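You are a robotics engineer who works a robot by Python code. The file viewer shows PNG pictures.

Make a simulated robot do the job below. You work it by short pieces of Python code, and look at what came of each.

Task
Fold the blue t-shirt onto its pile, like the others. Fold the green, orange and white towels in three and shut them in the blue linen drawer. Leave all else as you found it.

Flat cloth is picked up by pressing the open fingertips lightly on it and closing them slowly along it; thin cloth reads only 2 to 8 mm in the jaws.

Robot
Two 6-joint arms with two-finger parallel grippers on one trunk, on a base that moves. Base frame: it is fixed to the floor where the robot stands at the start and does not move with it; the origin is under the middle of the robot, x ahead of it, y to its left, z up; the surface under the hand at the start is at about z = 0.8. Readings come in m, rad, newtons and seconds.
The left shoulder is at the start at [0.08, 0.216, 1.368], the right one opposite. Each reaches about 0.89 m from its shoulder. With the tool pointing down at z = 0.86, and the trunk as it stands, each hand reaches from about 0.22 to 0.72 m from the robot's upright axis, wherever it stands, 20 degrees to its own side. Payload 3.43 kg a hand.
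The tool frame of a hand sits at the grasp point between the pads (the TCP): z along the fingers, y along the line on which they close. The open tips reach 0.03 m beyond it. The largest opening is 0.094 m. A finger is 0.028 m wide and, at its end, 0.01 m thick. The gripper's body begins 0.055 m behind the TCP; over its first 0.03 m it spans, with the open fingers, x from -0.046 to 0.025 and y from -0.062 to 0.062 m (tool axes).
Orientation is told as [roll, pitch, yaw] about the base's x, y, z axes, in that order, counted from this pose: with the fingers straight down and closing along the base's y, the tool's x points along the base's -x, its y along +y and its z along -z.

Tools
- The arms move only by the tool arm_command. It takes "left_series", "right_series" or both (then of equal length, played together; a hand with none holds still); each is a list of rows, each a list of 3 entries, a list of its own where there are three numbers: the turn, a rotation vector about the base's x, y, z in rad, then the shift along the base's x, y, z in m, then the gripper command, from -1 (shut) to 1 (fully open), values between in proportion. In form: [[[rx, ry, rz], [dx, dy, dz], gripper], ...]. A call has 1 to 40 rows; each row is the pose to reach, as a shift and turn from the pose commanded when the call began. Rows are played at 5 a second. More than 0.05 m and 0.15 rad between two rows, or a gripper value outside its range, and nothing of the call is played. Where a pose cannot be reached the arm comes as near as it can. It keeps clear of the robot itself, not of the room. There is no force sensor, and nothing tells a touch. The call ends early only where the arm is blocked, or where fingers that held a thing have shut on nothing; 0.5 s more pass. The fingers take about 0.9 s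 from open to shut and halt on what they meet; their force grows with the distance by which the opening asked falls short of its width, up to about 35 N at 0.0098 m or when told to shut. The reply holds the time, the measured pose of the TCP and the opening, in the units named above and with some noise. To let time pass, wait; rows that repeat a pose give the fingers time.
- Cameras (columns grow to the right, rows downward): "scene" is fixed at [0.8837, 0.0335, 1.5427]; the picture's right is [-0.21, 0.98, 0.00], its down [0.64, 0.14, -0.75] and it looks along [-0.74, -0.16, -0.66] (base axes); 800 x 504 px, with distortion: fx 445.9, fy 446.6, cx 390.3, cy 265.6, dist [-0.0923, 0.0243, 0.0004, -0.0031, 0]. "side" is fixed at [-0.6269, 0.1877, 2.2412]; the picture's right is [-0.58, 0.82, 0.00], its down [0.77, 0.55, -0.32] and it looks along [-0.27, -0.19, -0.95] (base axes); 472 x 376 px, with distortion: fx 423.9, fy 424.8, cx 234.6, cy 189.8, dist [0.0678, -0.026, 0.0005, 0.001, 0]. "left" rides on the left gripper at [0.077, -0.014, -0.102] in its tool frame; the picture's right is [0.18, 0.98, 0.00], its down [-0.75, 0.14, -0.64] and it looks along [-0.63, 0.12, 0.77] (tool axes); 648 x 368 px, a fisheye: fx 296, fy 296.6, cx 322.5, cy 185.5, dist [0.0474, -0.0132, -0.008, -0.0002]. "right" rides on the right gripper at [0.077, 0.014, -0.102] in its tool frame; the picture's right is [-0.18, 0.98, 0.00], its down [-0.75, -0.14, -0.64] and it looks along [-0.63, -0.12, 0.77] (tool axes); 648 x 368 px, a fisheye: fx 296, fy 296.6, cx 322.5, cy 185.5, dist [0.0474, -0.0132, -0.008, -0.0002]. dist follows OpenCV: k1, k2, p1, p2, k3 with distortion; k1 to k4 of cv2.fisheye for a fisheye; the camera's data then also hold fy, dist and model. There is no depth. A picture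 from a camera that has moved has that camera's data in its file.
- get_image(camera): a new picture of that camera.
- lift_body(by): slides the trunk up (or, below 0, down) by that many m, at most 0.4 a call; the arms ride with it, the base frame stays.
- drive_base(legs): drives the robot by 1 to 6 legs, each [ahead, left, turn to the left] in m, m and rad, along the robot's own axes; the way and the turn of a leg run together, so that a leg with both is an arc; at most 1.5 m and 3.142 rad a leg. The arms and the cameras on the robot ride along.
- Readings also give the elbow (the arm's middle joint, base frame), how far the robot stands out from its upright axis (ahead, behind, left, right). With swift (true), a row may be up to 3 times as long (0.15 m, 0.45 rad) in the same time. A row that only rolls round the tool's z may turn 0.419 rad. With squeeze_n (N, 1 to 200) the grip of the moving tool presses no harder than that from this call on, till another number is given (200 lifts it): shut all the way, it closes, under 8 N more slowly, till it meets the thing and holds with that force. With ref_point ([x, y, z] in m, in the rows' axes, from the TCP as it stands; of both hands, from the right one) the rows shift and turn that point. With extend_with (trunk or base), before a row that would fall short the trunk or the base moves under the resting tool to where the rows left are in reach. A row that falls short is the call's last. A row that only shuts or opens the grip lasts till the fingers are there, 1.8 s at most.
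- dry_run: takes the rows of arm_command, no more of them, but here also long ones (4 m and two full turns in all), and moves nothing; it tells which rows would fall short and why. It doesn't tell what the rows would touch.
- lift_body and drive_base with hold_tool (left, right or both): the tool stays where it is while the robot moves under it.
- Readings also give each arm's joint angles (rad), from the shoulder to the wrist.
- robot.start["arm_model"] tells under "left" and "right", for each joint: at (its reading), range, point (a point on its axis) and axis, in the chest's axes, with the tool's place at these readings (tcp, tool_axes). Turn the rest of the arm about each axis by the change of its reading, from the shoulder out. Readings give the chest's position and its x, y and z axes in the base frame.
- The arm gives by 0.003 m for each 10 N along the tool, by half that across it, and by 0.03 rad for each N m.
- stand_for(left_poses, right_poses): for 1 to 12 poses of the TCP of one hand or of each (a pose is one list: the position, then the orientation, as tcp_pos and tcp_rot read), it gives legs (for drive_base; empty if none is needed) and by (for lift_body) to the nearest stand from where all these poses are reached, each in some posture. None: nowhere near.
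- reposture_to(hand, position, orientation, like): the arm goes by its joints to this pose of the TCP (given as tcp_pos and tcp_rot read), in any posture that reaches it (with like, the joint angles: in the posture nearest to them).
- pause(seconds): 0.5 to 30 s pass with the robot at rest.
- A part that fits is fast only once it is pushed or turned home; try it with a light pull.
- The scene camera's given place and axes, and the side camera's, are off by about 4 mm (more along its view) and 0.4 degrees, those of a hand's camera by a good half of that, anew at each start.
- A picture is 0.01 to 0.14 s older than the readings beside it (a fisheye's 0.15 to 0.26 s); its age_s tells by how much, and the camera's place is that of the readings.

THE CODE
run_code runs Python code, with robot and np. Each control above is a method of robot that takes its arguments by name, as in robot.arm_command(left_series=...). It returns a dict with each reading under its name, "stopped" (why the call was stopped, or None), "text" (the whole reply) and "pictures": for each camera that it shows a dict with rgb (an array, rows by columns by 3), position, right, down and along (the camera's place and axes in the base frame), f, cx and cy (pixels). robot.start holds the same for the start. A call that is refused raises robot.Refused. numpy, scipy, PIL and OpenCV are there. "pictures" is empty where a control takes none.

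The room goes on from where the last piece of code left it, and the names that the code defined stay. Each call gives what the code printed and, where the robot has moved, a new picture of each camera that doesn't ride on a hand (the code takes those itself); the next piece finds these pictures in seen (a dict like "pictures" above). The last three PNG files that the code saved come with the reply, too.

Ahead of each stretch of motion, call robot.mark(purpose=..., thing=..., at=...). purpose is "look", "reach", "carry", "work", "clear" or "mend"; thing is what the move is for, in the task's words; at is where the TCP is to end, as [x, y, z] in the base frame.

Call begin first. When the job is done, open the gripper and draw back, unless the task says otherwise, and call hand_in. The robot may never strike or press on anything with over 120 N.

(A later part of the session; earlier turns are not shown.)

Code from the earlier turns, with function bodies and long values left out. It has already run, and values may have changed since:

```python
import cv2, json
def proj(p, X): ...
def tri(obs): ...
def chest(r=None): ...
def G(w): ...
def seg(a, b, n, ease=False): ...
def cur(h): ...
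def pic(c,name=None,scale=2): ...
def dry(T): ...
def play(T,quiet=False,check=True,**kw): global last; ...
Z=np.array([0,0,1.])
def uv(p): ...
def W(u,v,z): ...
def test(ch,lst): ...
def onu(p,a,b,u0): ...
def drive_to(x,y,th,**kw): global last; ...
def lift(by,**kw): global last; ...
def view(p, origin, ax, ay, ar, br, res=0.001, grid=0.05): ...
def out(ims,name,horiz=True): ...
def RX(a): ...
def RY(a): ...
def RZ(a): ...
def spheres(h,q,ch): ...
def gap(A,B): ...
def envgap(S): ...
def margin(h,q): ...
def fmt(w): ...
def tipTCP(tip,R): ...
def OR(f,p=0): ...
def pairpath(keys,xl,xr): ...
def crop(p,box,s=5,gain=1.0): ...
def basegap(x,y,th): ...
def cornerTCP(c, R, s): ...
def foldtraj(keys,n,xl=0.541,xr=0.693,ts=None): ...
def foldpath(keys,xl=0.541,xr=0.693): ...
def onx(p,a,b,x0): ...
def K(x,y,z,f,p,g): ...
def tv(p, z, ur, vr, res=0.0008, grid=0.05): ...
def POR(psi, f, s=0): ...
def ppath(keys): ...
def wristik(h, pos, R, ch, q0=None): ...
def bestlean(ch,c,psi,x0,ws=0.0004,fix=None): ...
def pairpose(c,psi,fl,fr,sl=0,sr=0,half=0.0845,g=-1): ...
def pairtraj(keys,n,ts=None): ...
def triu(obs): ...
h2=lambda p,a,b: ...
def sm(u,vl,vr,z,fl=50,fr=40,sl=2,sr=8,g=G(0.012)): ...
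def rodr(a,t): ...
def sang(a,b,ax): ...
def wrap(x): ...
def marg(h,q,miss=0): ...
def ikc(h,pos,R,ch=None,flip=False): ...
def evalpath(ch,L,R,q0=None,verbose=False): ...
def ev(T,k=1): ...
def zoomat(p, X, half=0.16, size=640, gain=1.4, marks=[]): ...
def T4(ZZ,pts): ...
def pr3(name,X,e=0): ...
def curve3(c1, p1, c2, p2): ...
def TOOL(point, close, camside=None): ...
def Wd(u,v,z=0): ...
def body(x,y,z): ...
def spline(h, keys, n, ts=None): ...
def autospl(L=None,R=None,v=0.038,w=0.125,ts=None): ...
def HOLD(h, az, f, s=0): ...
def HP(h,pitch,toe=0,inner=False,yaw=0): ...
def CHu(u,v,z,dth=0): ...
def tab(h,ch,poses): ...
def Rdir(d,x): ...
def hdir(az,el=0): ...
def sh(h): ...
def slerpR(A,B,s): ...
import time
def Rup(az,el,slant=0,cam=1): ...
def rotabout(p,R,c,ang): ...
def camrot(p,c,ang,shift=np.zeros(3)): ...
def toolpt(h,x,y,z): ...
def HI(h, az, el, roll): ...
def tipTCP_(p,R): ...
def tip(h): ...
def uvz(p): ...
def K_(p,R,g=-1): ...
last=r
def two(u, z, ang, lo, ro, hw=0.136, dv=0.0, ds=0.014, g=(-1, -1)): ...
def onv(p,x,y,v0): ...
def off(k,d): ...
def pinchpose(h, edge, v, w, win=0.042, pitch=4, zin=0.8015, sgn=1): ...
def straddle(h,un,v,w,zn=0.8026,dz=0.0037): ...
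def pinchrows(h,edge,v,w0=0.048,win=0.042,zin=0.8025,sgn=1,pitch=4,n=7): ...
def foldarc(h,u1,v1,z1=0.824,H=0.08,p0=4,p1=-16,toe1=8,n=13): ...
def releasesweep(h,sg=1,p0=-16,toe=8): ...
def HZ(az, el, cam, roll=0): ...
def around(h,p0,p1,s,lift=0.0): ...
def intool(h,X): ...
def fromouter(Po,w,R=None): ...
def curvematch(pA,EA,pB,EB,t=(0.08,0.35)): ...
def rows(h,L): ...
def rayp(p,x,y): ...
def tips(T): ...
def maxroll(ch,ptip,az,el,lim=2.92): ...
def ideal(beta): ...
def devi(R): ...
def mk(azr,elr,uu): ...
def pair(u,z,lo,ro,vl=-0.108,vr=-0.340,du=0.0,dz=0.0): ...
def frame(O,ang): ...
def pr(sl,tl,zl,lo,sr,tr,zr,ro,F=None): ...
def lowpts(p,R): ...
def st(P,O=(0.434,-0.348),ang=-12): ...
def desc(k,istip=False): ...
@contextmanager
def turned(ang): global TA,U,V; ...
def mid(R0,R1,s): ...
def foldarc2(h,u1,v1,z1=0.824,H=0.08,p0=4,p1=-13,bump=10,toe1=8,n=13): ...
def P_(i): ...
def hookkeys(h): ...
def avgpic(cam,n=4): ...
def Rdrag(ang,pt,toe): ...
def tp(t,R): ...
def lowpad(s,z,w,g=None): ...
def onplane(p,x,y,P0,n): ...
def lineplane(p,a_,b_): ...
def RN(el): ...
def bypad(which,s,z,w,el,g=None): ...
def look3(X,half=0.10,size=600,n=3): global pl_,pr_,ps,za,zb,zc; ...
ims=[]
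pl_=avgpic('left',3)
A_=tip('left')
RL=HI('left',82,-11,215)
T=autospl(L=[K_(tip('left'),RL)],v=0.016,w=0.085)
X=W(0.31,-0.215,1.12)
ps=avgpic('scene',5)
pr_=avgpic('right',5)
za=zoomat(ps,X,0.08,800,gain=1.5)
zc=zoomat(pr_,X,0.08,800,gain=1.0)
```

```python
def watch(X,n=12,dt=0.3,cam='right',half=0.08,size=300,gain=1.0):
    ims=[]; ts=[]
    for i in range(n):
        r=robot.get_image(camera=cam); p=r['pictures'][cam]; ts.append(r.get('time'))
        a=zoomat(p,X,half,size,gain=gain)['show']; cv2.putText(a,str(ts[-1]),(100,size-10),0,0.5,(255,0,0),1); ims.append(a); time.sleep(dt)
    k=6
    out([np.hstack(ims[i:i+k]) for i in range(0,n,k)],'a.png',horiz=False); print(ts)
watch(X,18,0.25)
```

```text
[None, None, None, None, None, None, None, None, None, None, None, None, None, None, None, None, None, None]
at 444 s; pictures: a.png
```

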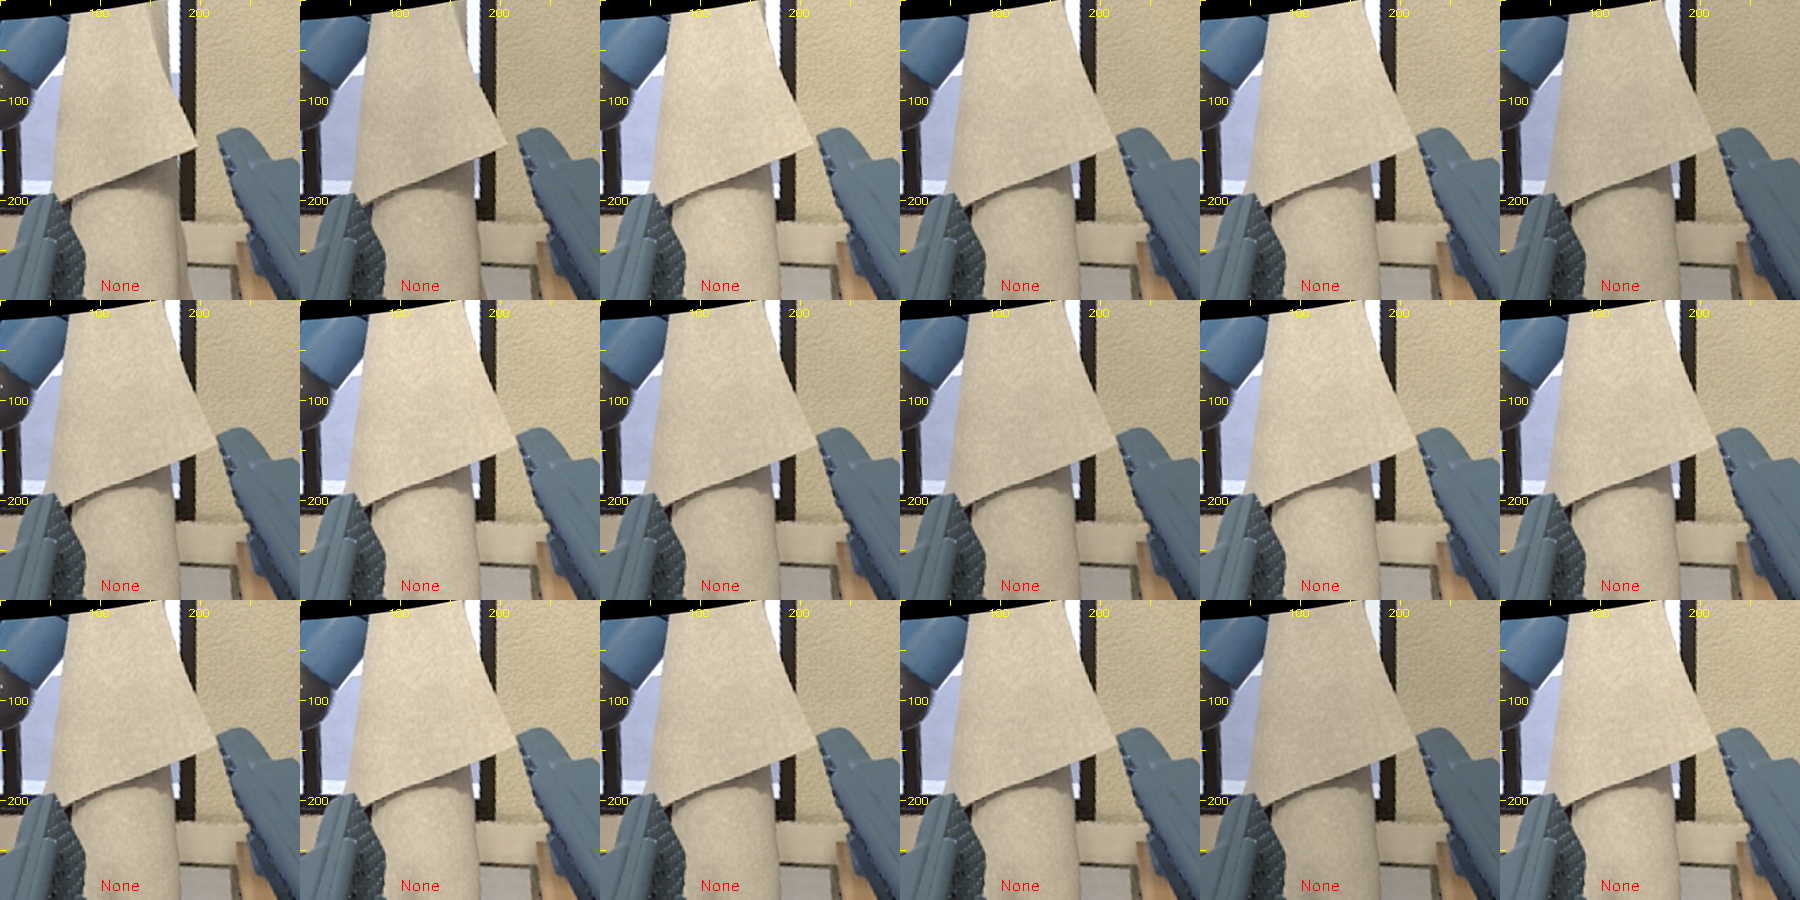

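```python
def watchp(X,n=12,dt=0.6,cam='right',half=0.08,size=300,gain=1.0):
    global last
    ims=[]; ts=[]; P=[]
    for i in range(n):
        last=robot.pause(seconds=dt); p=pic(cam); P.append(p); ts.append(last['time'])
        a=zoomat(p,X,half,size,gain=gain)['show']; cv2.putText(a,str(ts[-1]),(100,size-10),0,0.5,(255,0,0),1); ims.append(a)
    k=6
    out([np.hstack(ims[i:i+k]) for i in range(0,n,k)],'a.png',horiz=False); print(ts); return P
P=watchp(X,12,0.6)
```

```text
[444.1, 445.0, 445.7, 446.5, 447.1, 447.7, 448.4, 449.2, 449.9, 450.4, 451.2, 452.0]
at 452 s; pictures: scene, side, a.png
```

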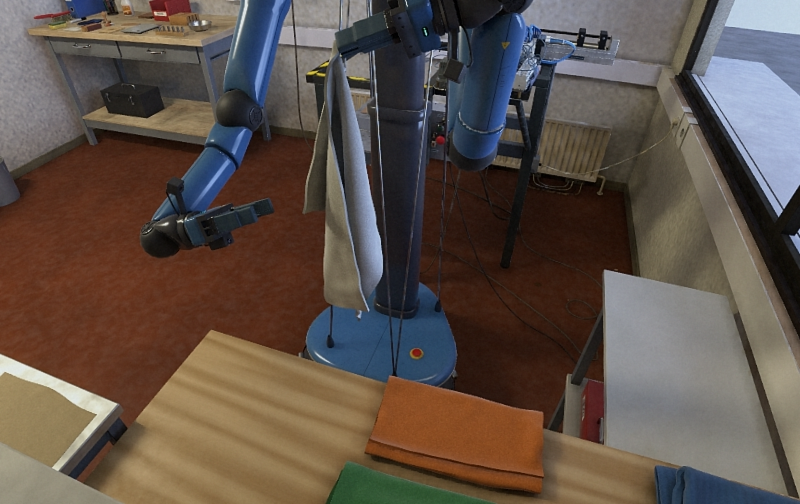

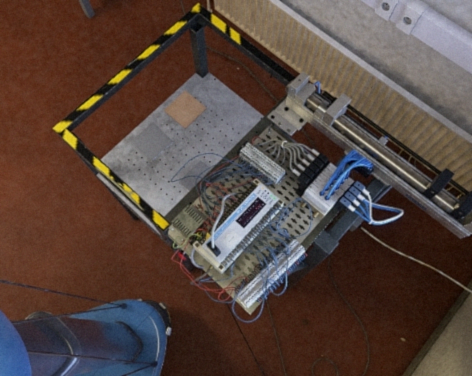

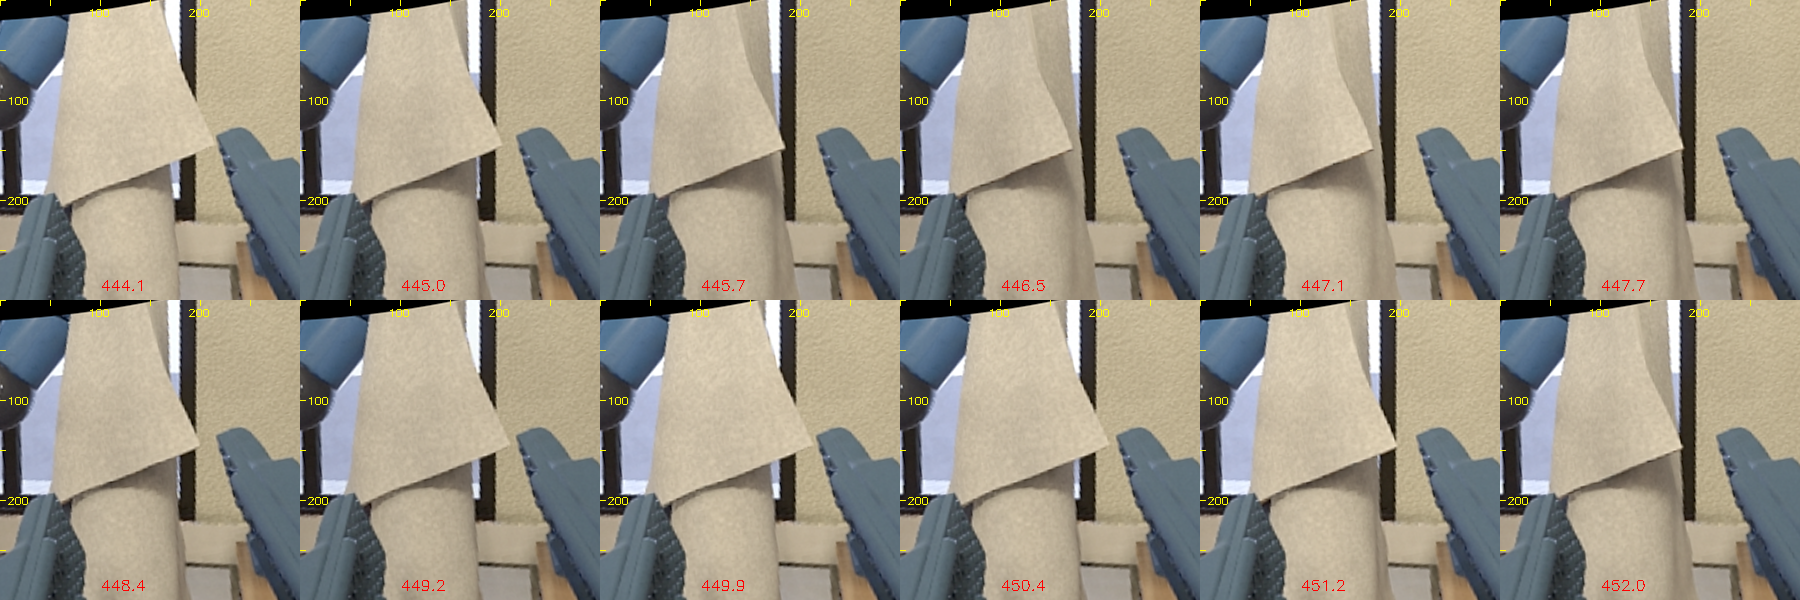

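```python
R1=HI('right',104,13,78); R2=HI('right',103,16,80)
T=autospl(R=[K_(W(0.331,-0.235,1.113),HI('right',102,10,78),G(0.066)),K_(W(0.327,-0.186,1.127),R1,G(0.066))],v=0.016,w=0.06)
T['right']+=seg(T['right'][-1],K_(W(0.312,-0.188,1.128),R2,G(0.04)),6)
print(ev(T),dry(T))
robot.mark(purpose='reach',thing='second corner of the white towel',at=[float(x) for x in T['right'][-1][0]])
play(T)
X=W(0.315,-0.205,1.12)
ps=avgpic('scene',2); pr_=avgpic('right',2)
za=zoomat(ps,X,0.08,800,gain=1.5); zc=zoomat(pr_,X,0.08,800,gain=1.0)
out([za['show'],zc['show']],'a.png')
```

```text
13 rows err 0.000 marg 0.14 gap 0.247 env 0.221 table every row is in reach
t 455.2 stopped None base [-0.2147, -0.2189, -0.129] chest z 1.4775
  left [0.2543, -0.1443, 1.3911] [  65.3  -37.5 -154.2] w 0.0027 q [0.3, 0.464, 0.0, 2.351, 1.454, -1.888, -1.213] err [-0.2  0.3  0.4]
  right [0.2881, -0.255, 1.1204] [147.3  57.   63.1] w 0.0402 q [-0.138, 0.478, 0.0, 0.731, 1.976, -1.881, 0.981] err [-0.1  0.1  0.7]
at 456 s; pictures: scene, side, a.png
```

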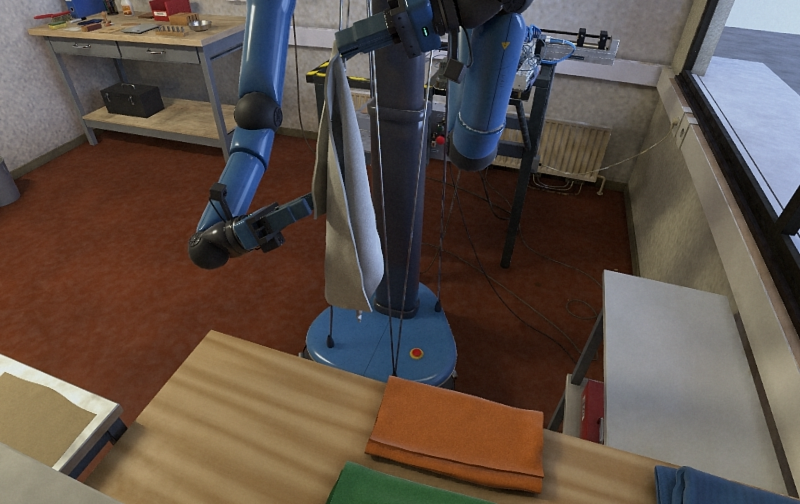

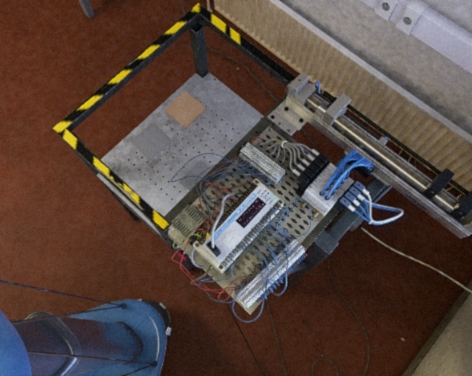

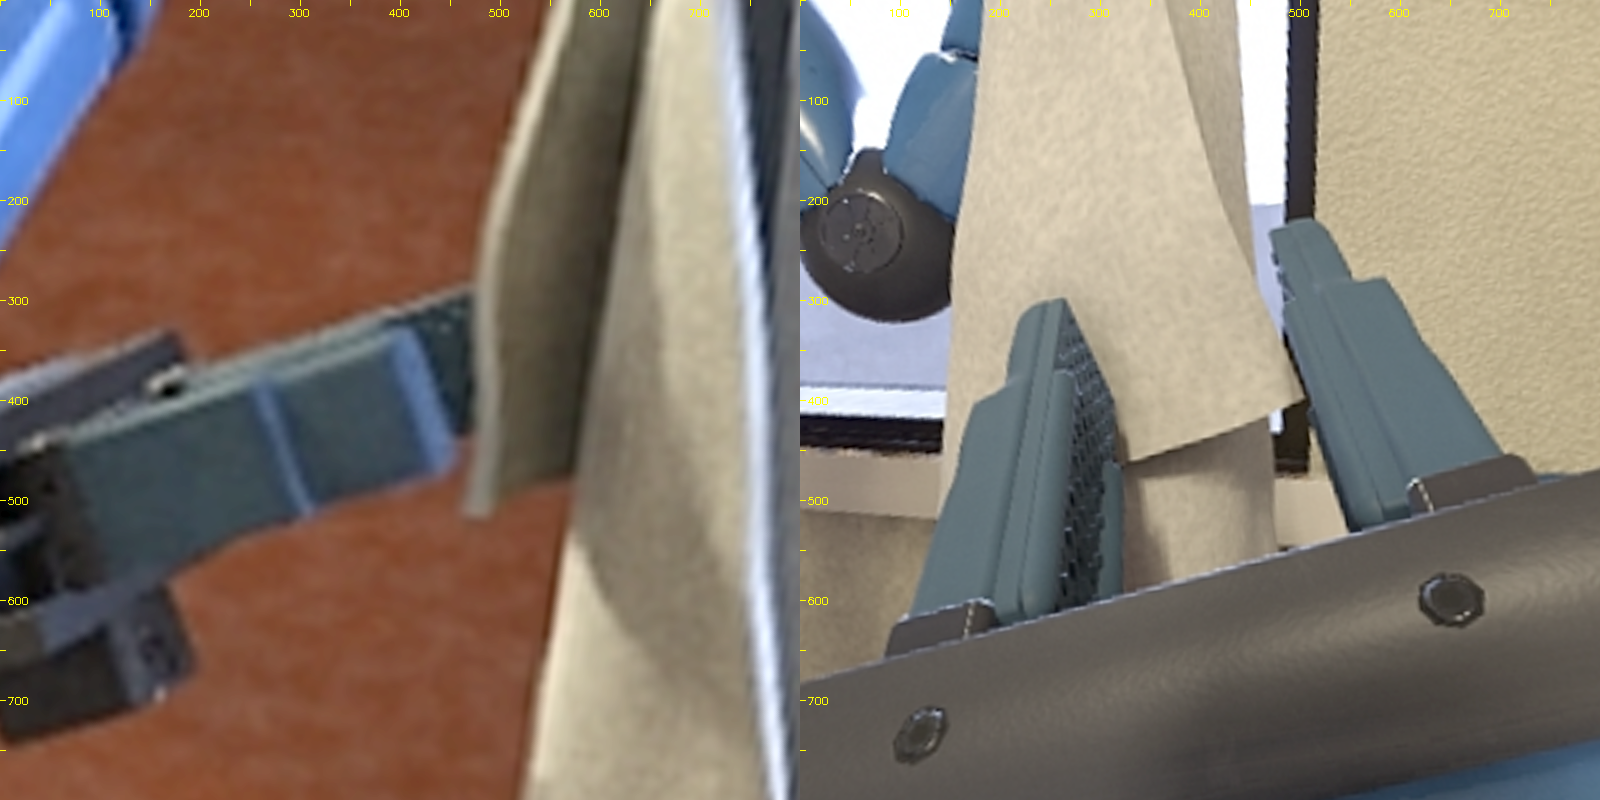

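```python
print(triu([(za,478,517),(zc,503,401)]))
Bq=tri([(za,478,517),(zc,503,401)])[0]; print(intool('right',Bq))
def watch2(X,n=6,dt=0.6,half=0.06,size=300):
    global last
    A=[];B=[]; P=[]
    for i in range(n):
        last=robot.pause(seconds=dt); p=pic('right'); s=pic('scene')
        a=zoomat(p,X,half,size,gain=1.0); b=zoomat(s,X,half,size,gain=1.5); P.append((a,b))
        cv2.putText(a['show'],str(last['time']),(100,size-10),0,0.5,(255,0,0),1); A.append(a['show']); B.append(b['show'])
    out([np.hstack(A),np.hstack(B)],'a.png',horiz=False); return P
P=watch2(X,6,0.7)
```

```text
(array([ 0.334 , -0.1745,  1.1149]), array([ 2.2, -5. ,  2.8,  3.5]))
[-0.0195  0.0216  0.034 ]
at 460 s; pictures: scene, side, a.png
```

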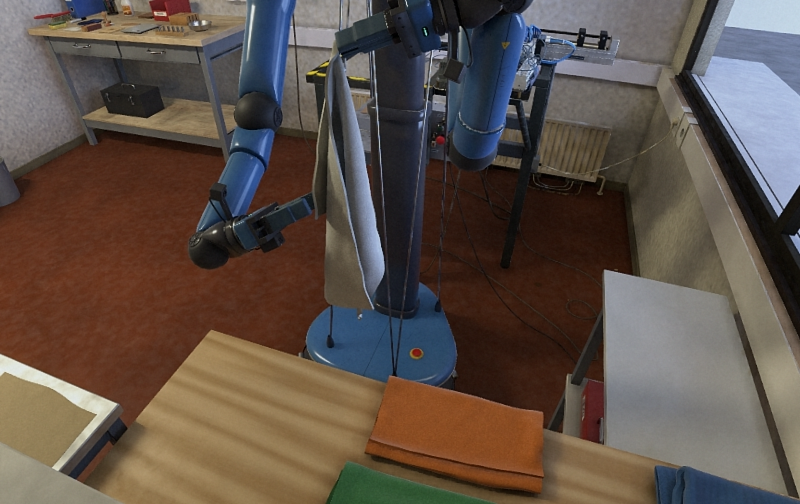

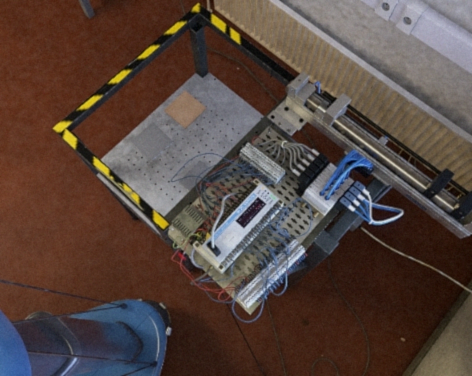

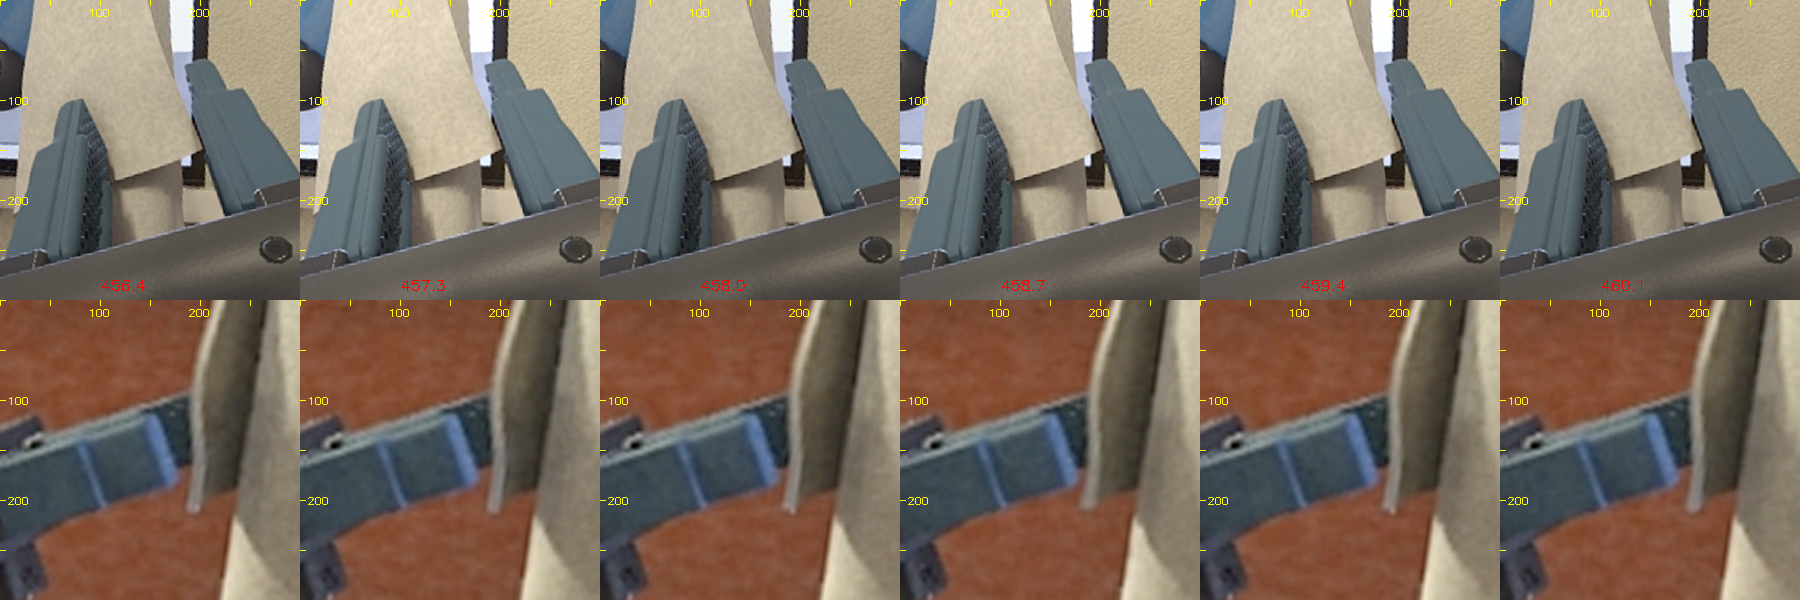

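```python
ch=chest()
for pos in [(0.275,-0.14,1.385),(0.29,-0.125,1.39)]:
    print(pos)
    L=[]
    for el in (-5,5,15,25):
        for az in (95,110,125):
            R=HI('left',az,el,200); L.append(('%d/%d'%(az,el),tp(W(*pos),R),R))
    tab('left',ch,L)
```

```text
(0.275, -0.14, 1.385)
  95/-5    [ 0.29  0.48  0.    2.03  1.82 -1.86 -1.84] miss 0.000 marg 0.15 env 0.431 table | flip [-1.32  1.86  1.3 ] 0.15
  110/-5   [ 0.22  0.58  0.    1.82  1.96 -2.01 -1.9 ] miss 0.000 marg -0.01 env 0.415 shelf | flip [-1.19  2.01  1.24] -0.01
  125/-5   [ 0.15  0.69  0.    1.61  2.07 -2.18 -1.94] miss 0.000 marg -0.17 env 0.372 shelf | flip [-1.07  2.18  1.2 ] -0.17
  95/5     [ 0.29  0.4   0.    2.    1.91 -1.76 -1.92] miss 0.000 marg 0.25 env 0.436 table | flip [-1.23  1.76  1.22] 0.25
  110/5    [ 0.22  0.51  0.    1.79  2.04 -1.92 -1.95] miss 0.000 marg 0.09 env 0.418 shelf | flip [-1.1   1.92  1.19] 0.09
  125/5    [ 0.15  0.63  0.    1.58  2.15 -2.09 -1.96] miss 0.000 marg -0.09 env 0.372 shelf | flip [-0.99  2.09  1.18] -0.09
  95/15    [ 0.27  0.32  0.    1.96  2.   -1.66 -2.02] miss 0.000 marg 0.35 env 0.443 table | flip [-1.14  1.66  1.12] 0.35
  110/15   [ 0.21  0.45  0.    1.76  2.13 -1.84 -2.01] miss 0.000 marg 0.17 env 0.421 shelf | flip [-1.01  1.84  1.13] 0.17
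  125/15   [ 0.14  0.56  0.    1.55  2.24 -2.01 -1.99] miss 0.000 marg -0.00 env 0.376 shelf | flip [-0.9   2.01  1.15] -0.00
  95/25    [ 0.24  0.26  0.    1.92  2.11 -1.57 -2.12] miss 0.000 marg 0.44 env 0.432 table | flip [-1.03  1.57  1.02] 0.44
  110/25   [ 0.19  0.38  0.    1.73  2.23 -1.75 -2.07] miss 0.000 marg 0.26 env 0.418 table | flip [-0.92  1.75  1.07] 0.26
  125/25   [ 0.12  0.5   0.    1.54  2.33 -1.93 -2.02] miss 0.000 marg 0.08 env 0.384 shelf | flip [-0.81  1.93  1.13] 0.08
(0.29, -0.125, 1.39)
  95/-5    [ 0.31  0.52  0.    1.96  1.84 -1.88 -1.86] miss 0.000 marg 0.13 env 0.431 table | flip [-1.3   1.88  1.29] 0.13
  110/-5   [ 0.25  0.63  0.    1.75  1.96 -2.04 -1.92] miss 0.000 marg -0.03 env 0.400 shelf | flip [-1.18  2.04  1.22] -0.03
  125/-5   [ 0.17  0.74  0.    1.54  2.07 -2.2  -1.96] miss 0.000 marg -0.20 env 0.357 shelf | flip [-1.07  2.2   1.18] -0.20
  95/5     [ 0.31  0.44  0.    1.93  1.92 -1.78 -1.93] miss 0.000 marg 0.23 env 0.432 shelf | flip [-1.22  1.78  1.21] 0.23
  110/5    [ 0.25  0.56  0.    1.72  2.05 -1.95 -1.96] miss 0.000 marg 0.06 env 0.403 shelf | flip [-1.09  1.95  1.18] 0.06
  125/5    [ 0.17  0.68  0.    1.5   2.16 -2.12 -1.98] miss 0.000 marg -0.12 env 0.357 shelf | flip [-0.98  2.12  1.17] -0.12
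  95/15    [ 0.29  0.37  0.    1.9   2.02 -1.68 -2.02] miss 0.000 marg 0.33 env 0.433 shelf | flip [-1.12  1.68  1.12] 0.33
  110/15   [ 0.23  0.5   0.    1.69  2.14 -1.86 -2.01] miss 0.000 marg 0.15 env 0.406 shelf | flip [-1.    1.86  1.13] 0.15
  125/15   [ 0.16  0.61  0.    1.48  2.25 -2.04 -1.99] miss 0.000 marg -0.04 env 0.361 shelf | flip [-0.89  2.04  1.15] -0.04
  95/25    [ 0.26  0.31  0.    1.86  2.12 -1.59 -2.11] miss 0.000 marg 0.42 env 0.430 table | flip [-1.02  1.59  1.03] 0.42
  110/25   [ 0.21  0.43  0.    1.66  2.24 -1.78 -2.07] miss 0.000 marg 0.23 env 0.411 shelf | flip [-0.9   1.78  1.07] 0.23
  125/25   [ 0.14  0.55  0.    1.47  2.35 -1.96 -2.01] miss 0.000 marg 0.05 env 0.369 shelf | flip [-0.8   1.96  1.13] 0.05
at 460 s; pictures: none, as the robot has not moved
```

```python
RL=HI('left',118,16,192); kL=K_(W(0.285,-0.128,1.385),RL)
R2=HI('right',102,16,80)
n=30
T={'left':seg(cur('left'),kL,n)}
k1=K_(W(0.318,-0.191,1.127),R2,G(0.058)); k2=K_(W(0.301,-0.192,1.126),R2,G(0.06))
T['right']=seg(cur('right'),k1,8)+seg(k1,k2,n-8)
print(ev(T),dry(T))
robot.mark(purpose='carry',thing='white towel, turn its second corner into the right hand',at=[float(x) for x in kL[0]])
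play(T)
X=W(0.30,-0.20,1.12)
P=watch2(X,6,0.6)
```

```text
30 rows err 0.000 marg 0.06 gap 0.219 env 0.219 table every row is in reach
t 466.5 stopped None base [-0.2147, -0.2189, -0.129] chest z 1.4775
  left [0.2831, -0.1403, 1.3766] [102.1 -22.  151.6] w 0.0027 q [0.244, 0.48, 0.0, 1.745, 2.065, -1.85, -1.97] err [ 0.1 -0.4 -0.1]
  right [0.2759, -0.2577, 1.1181] [147.3  57.   62. ] w 0.0593 q [-0.131, 0.414, 0.0, 0.833, 1.988, -1.857, 1.009] err [-0.4 -0.   0.4]
at 470 s; pictures: scene, side, a.png
```

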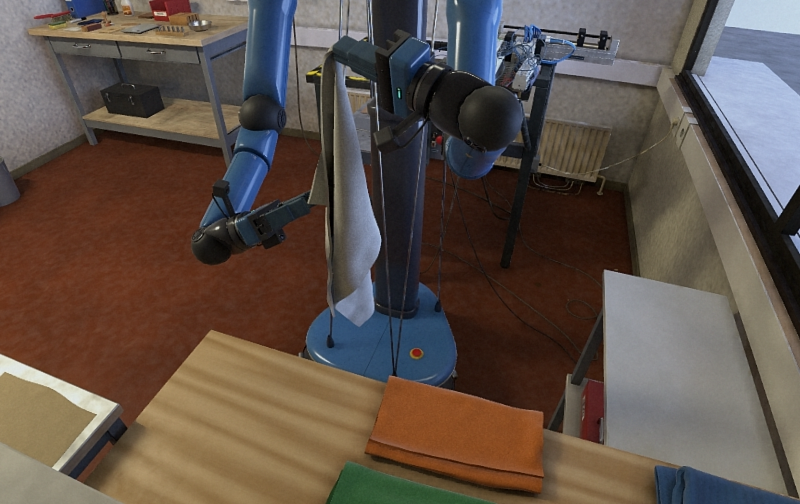

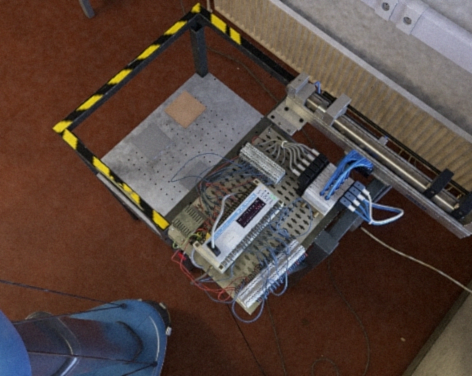

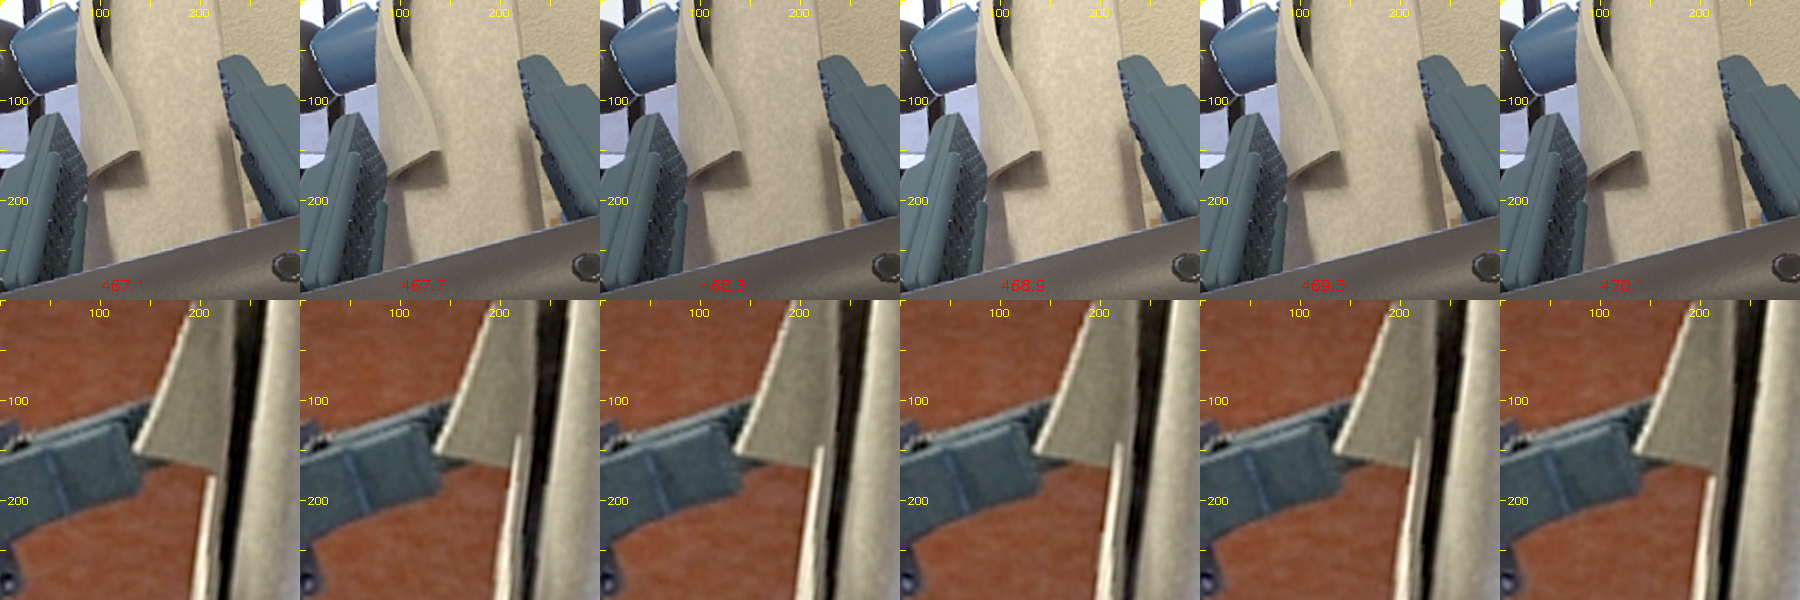

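```python
ps=avgpic('scene',4); pr_=avgpic('right',4)
za=zoomat(ps,X,0.06,800,gain=1.5); zc=zoomat(pr_,X,0.06,800,gain=1.0)
out([za['show'],zc['show']],'a.png')
a,b=P[-1]
Bq,e=tri([(a,137,151),(b,135,153)]); print(uvz(Bq),e,intool('right',Bq))
for Pq,d in curvematch(a,[(137,151),(120,160),(105,168),(92,176)],b,[(135,153),(160,158),(190,165),(215,171)],t=(0.1,0.25)): print('bottom',uvz(Pq),intool('right',Pq),round(d,1))
for Pq,d in curvematch(a,[(137,151),(132,115),(122,85),(108,55),(95,20)],b,[(135,153),(150,118),(168,75),(182,35),(195,0)],t=(0.1,0.25)): print('short',uvz(Pq),intool('right',Pq),round(d,1))
for s in (-1,1):
    for x in (-0.014,0.014): print(s,x,np.round(proj(za,toolpt('right',x,s*0.03,0.03))),np.round(proj(zc,toolpt('right',x,s*0.03,0.03))))
```

```text
[ 0.298 -0.207  1.118] [array([4. , 5.7]), array([ 1.8, -6.3])] [-0.003  -0.0062  0.0141]
bottom [ 0.289 -0.175  1.116] [-0.0136 -0.0109  0.0455] 9.0
bottom [ 0.281 -0.179  1.112] [-0.0154 -0.0192  0.0423] 11.7
bottom [ 0.275 -0.182  1.108] [-0.0169 -0.0264  0.0394] 14.0
bottom [ 0.27  -0.185  1.105] [-0.0188 -0.0327  0.037 ] 14.8
short [ 0.296 -0.206  1.12 ] [-0.001  -0.0074  0.0156] 0.4
short [ 0.293 -0.202  1.134] [ 0.011  -0.0074  0.0239] 0.4
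short [ 0.289 -0.2    1.146] [ 0.0219 -0.0096  0.0305] 0.4
short [ 0.282 -0.198  1.158] [ 0.0335 -0.0134  0.0367] 0.2
short [ 0.276 -0.196  1.172] [ 0.0471 -0.0166  0.044 ] 0.2
-1 -0.014 [531. 399.] [249. 462.]
-1 0.014 [496. 227.] [207. 301.]
1 -0.014 [387. 543.] [614. 404.]
1 0.014 [348. 361.] [597. 234.]
at 470 s; pictures: a.png
```

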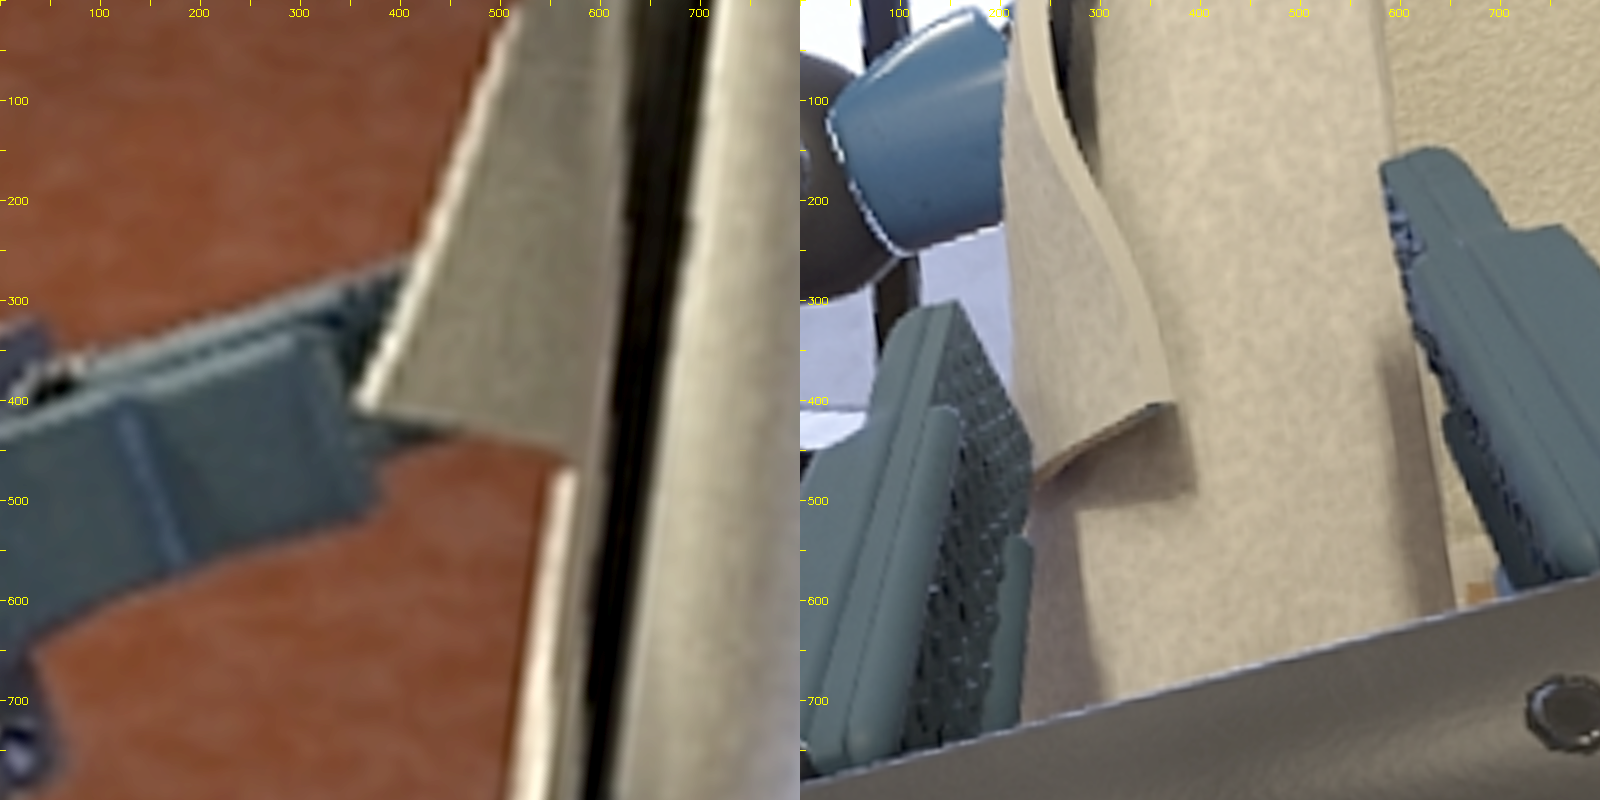

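```python
p0,R0,g0=cur('right')
ks=[((-0.001,-0.002,0.004),0.052),((-0.002,-0.005,0.008),0.04),((-0.002,-0.008,0.0105),0.027),((-0.002,-0.0095,0.011),0.015),((-0.002,-0.010,0.011),None),((-0.002,-0.010,0.011),None),((-0.002,-0.010,0.011),None)]
T={'right':[(p0+R0@np.array(d),R0,G(w) if w else -1) for d,w in ks]}
robot.mark(purpose='reach',thing='second corner of the white towel',at=[float(x) for x in T['right'][-1][0]])
play(T)
ps=avgpic('scene',3); pr_=avgpic('right',3)
za=zoomat(ps,X,0.06,800,gain=1.5); zc=zoomat(pr_,X,0.06,800,gain=1.0)
out([za['show'],zc['show']],'a.png')
```

```text
t 472.1 stopped None base [-0.2147, -0.2189, -0.129] chest z 1.4775
  left [0.2833, -0.1402, 1.3765] [102.1 -22.1 151.6] w 0.0027 q [0.244, 0.48, 0.0, 1.745, 2.065, -1.85, -1.97] err [ 0.3 -0.3 -0.2]
  right [0.2661, -0.2467, 1.1177] [147.6  57.   62.2] w 0.0023 q [-0.155, 0.372, 0.0, 0.897, 2.0, -1.826, 1.023] err [0.2 0.2 0.5]
at 472 s; pictures: scene, side, a.png
```

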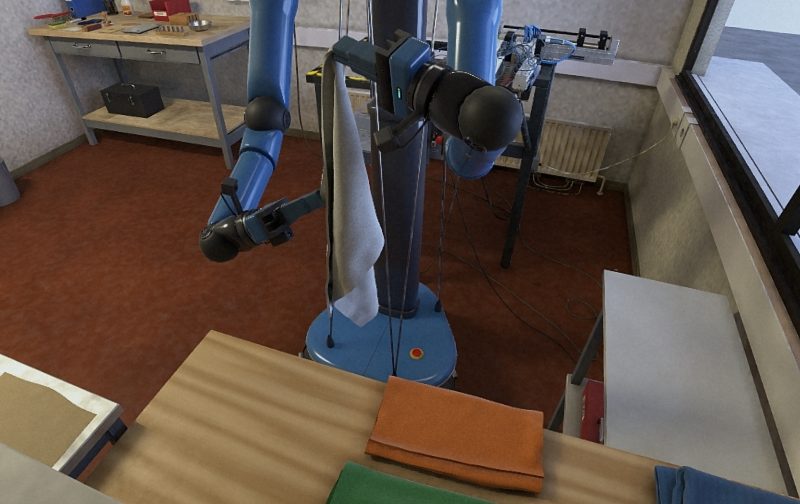

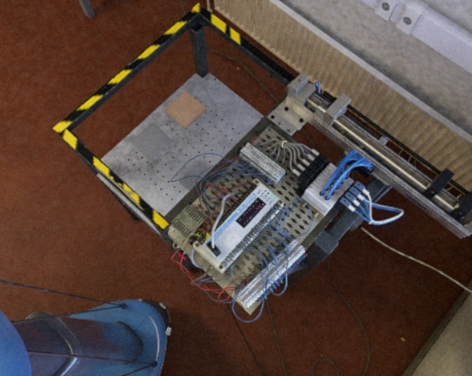

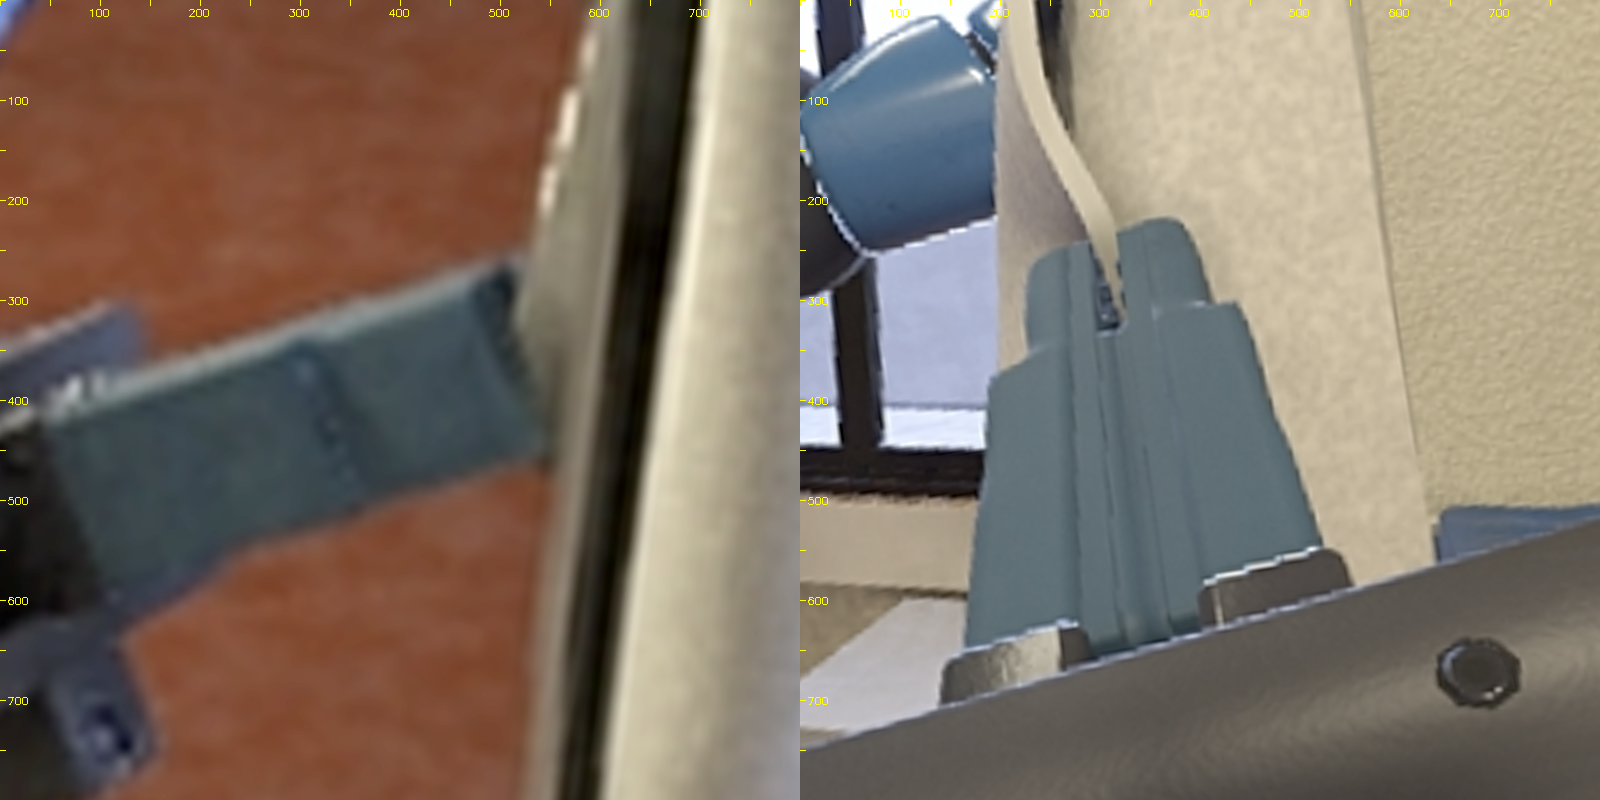

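```python
tR=toolpt('right',0,0,0.025)
ps=avgpic('scene',8); pr_=avgpic('right',6); pl_=avgpic('left',4)
za=zoomat(ps,tR,0.035,600,gain=1.7); zc=zoomat(pr_,tR,0.025,600,gain=1.1); zb=zoomat(pl_,tR,0.06,600,gain=1.0)
out([za['show'],zc['show'],zb['show']],'a.png')
for x in (-0.014,0,0.014):
    for z in (0.03,0.02,0.01,0): print(x,z,np.round(proj(za,toolpt('right',x,0,z))),np.round(proj(zc,toolpt('right',x,0,z))))
```

```text
-0.014 0.03 [363. 408.] [326. 424.]
-0.014 0.02 [285. 414.] [329. 475.]
-0.014 0.01 [208. 420.] [332. 533.]
-0.014 0 [131. 426.] [336. 598.]
0 0.03 [339. 296.] [299. 278.]
0 0.02 [260. 303.] [300. 322.]
0 0.01 [183. 309.] [302. 372.]
0 0 [106. 316.] [304. 428.]
0.014 0.03 [314. 183.] [270. 123.]
0.014 0.02 [235. 190.] [270. 158.]
0.014 0.01 [158. 198.] [270. 198.]
0.014 0 [ 80. 205.] [269. 244.]
at 472 s; pictures: a.png
```

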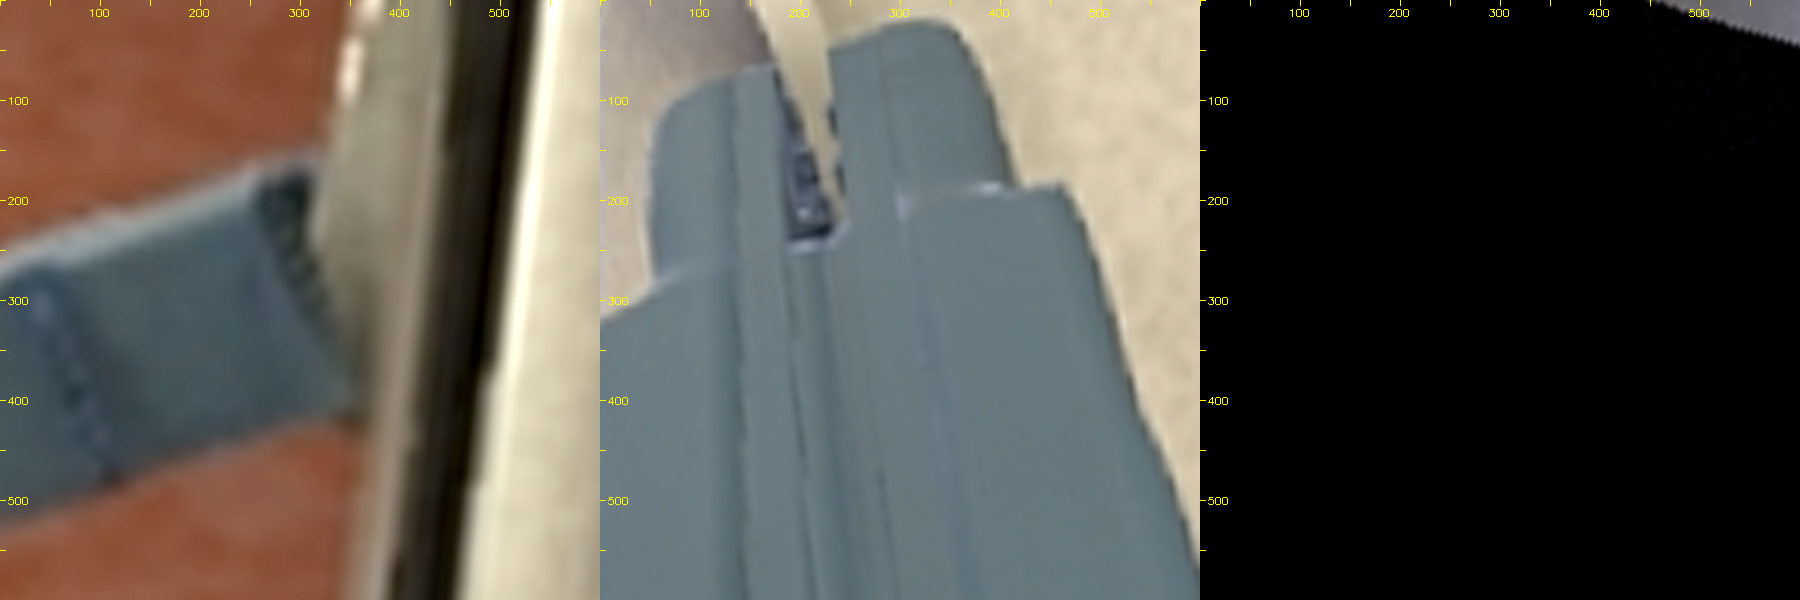

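```python
try:
    for u_,v_ in [(0.135,-0.135),(0.135,-0.16),(0.135,-0.18),(0.12,-0.2),(0.10,-0.235),(0.08,-0.235)]:
        print(u_,v_,basegap(u_,v_))
except Exception as e: print(e)
print({k:v for k,v in last.items() if k not in('text','pictures')})
```

```text
basegap() missing 1 required positional argument: 'th'
{'stopped': None, 'time': 472.1, 'left_tcp_pos': [0.2833, -0.1402, 1.3765], 'left_tcp_rot': [1.782, -0.386, 2.646], 'left_grip_width': 0.0027, 'left_joint angles': [0.244, 0.48, 0.0, 1.745, 2.065, -1.85, -1.97], 'left_elbow': [0.091, 0.012, 1.173], 'right_tcp_pos': [0.2661, -0.2467, 1.1177], 'right_tcp_rot': [2.576, 0.995, 1.086], 'right_grip_width': 0.0023, 'right_joint angles': [-0.155, 0.372, 0.0, 0.897, 2.0, -1.826, 1.023], 'right_elbow': [0.003, -0.434, 1.154], "right joints allow a turn about the tool's z of": [1.92, -4.014], 'trunk travel left (down, up)': [-0.809, 0.031], 'robot x, y, heading': [-0.2147, -0.2189, -0.129], 'stands out': [0.6, 0.4, 0.38, 0.32], 'chest position': [-0.2141, -0.2142, 1.4775], 'chest axes': [[0.9917, -0.1288, -0.0004], [0.1288, 0.9917, -0.0001], [0.0004, 0.0, 1.0]]}
at 472 s; pictures: none, as the robot has not moved
```

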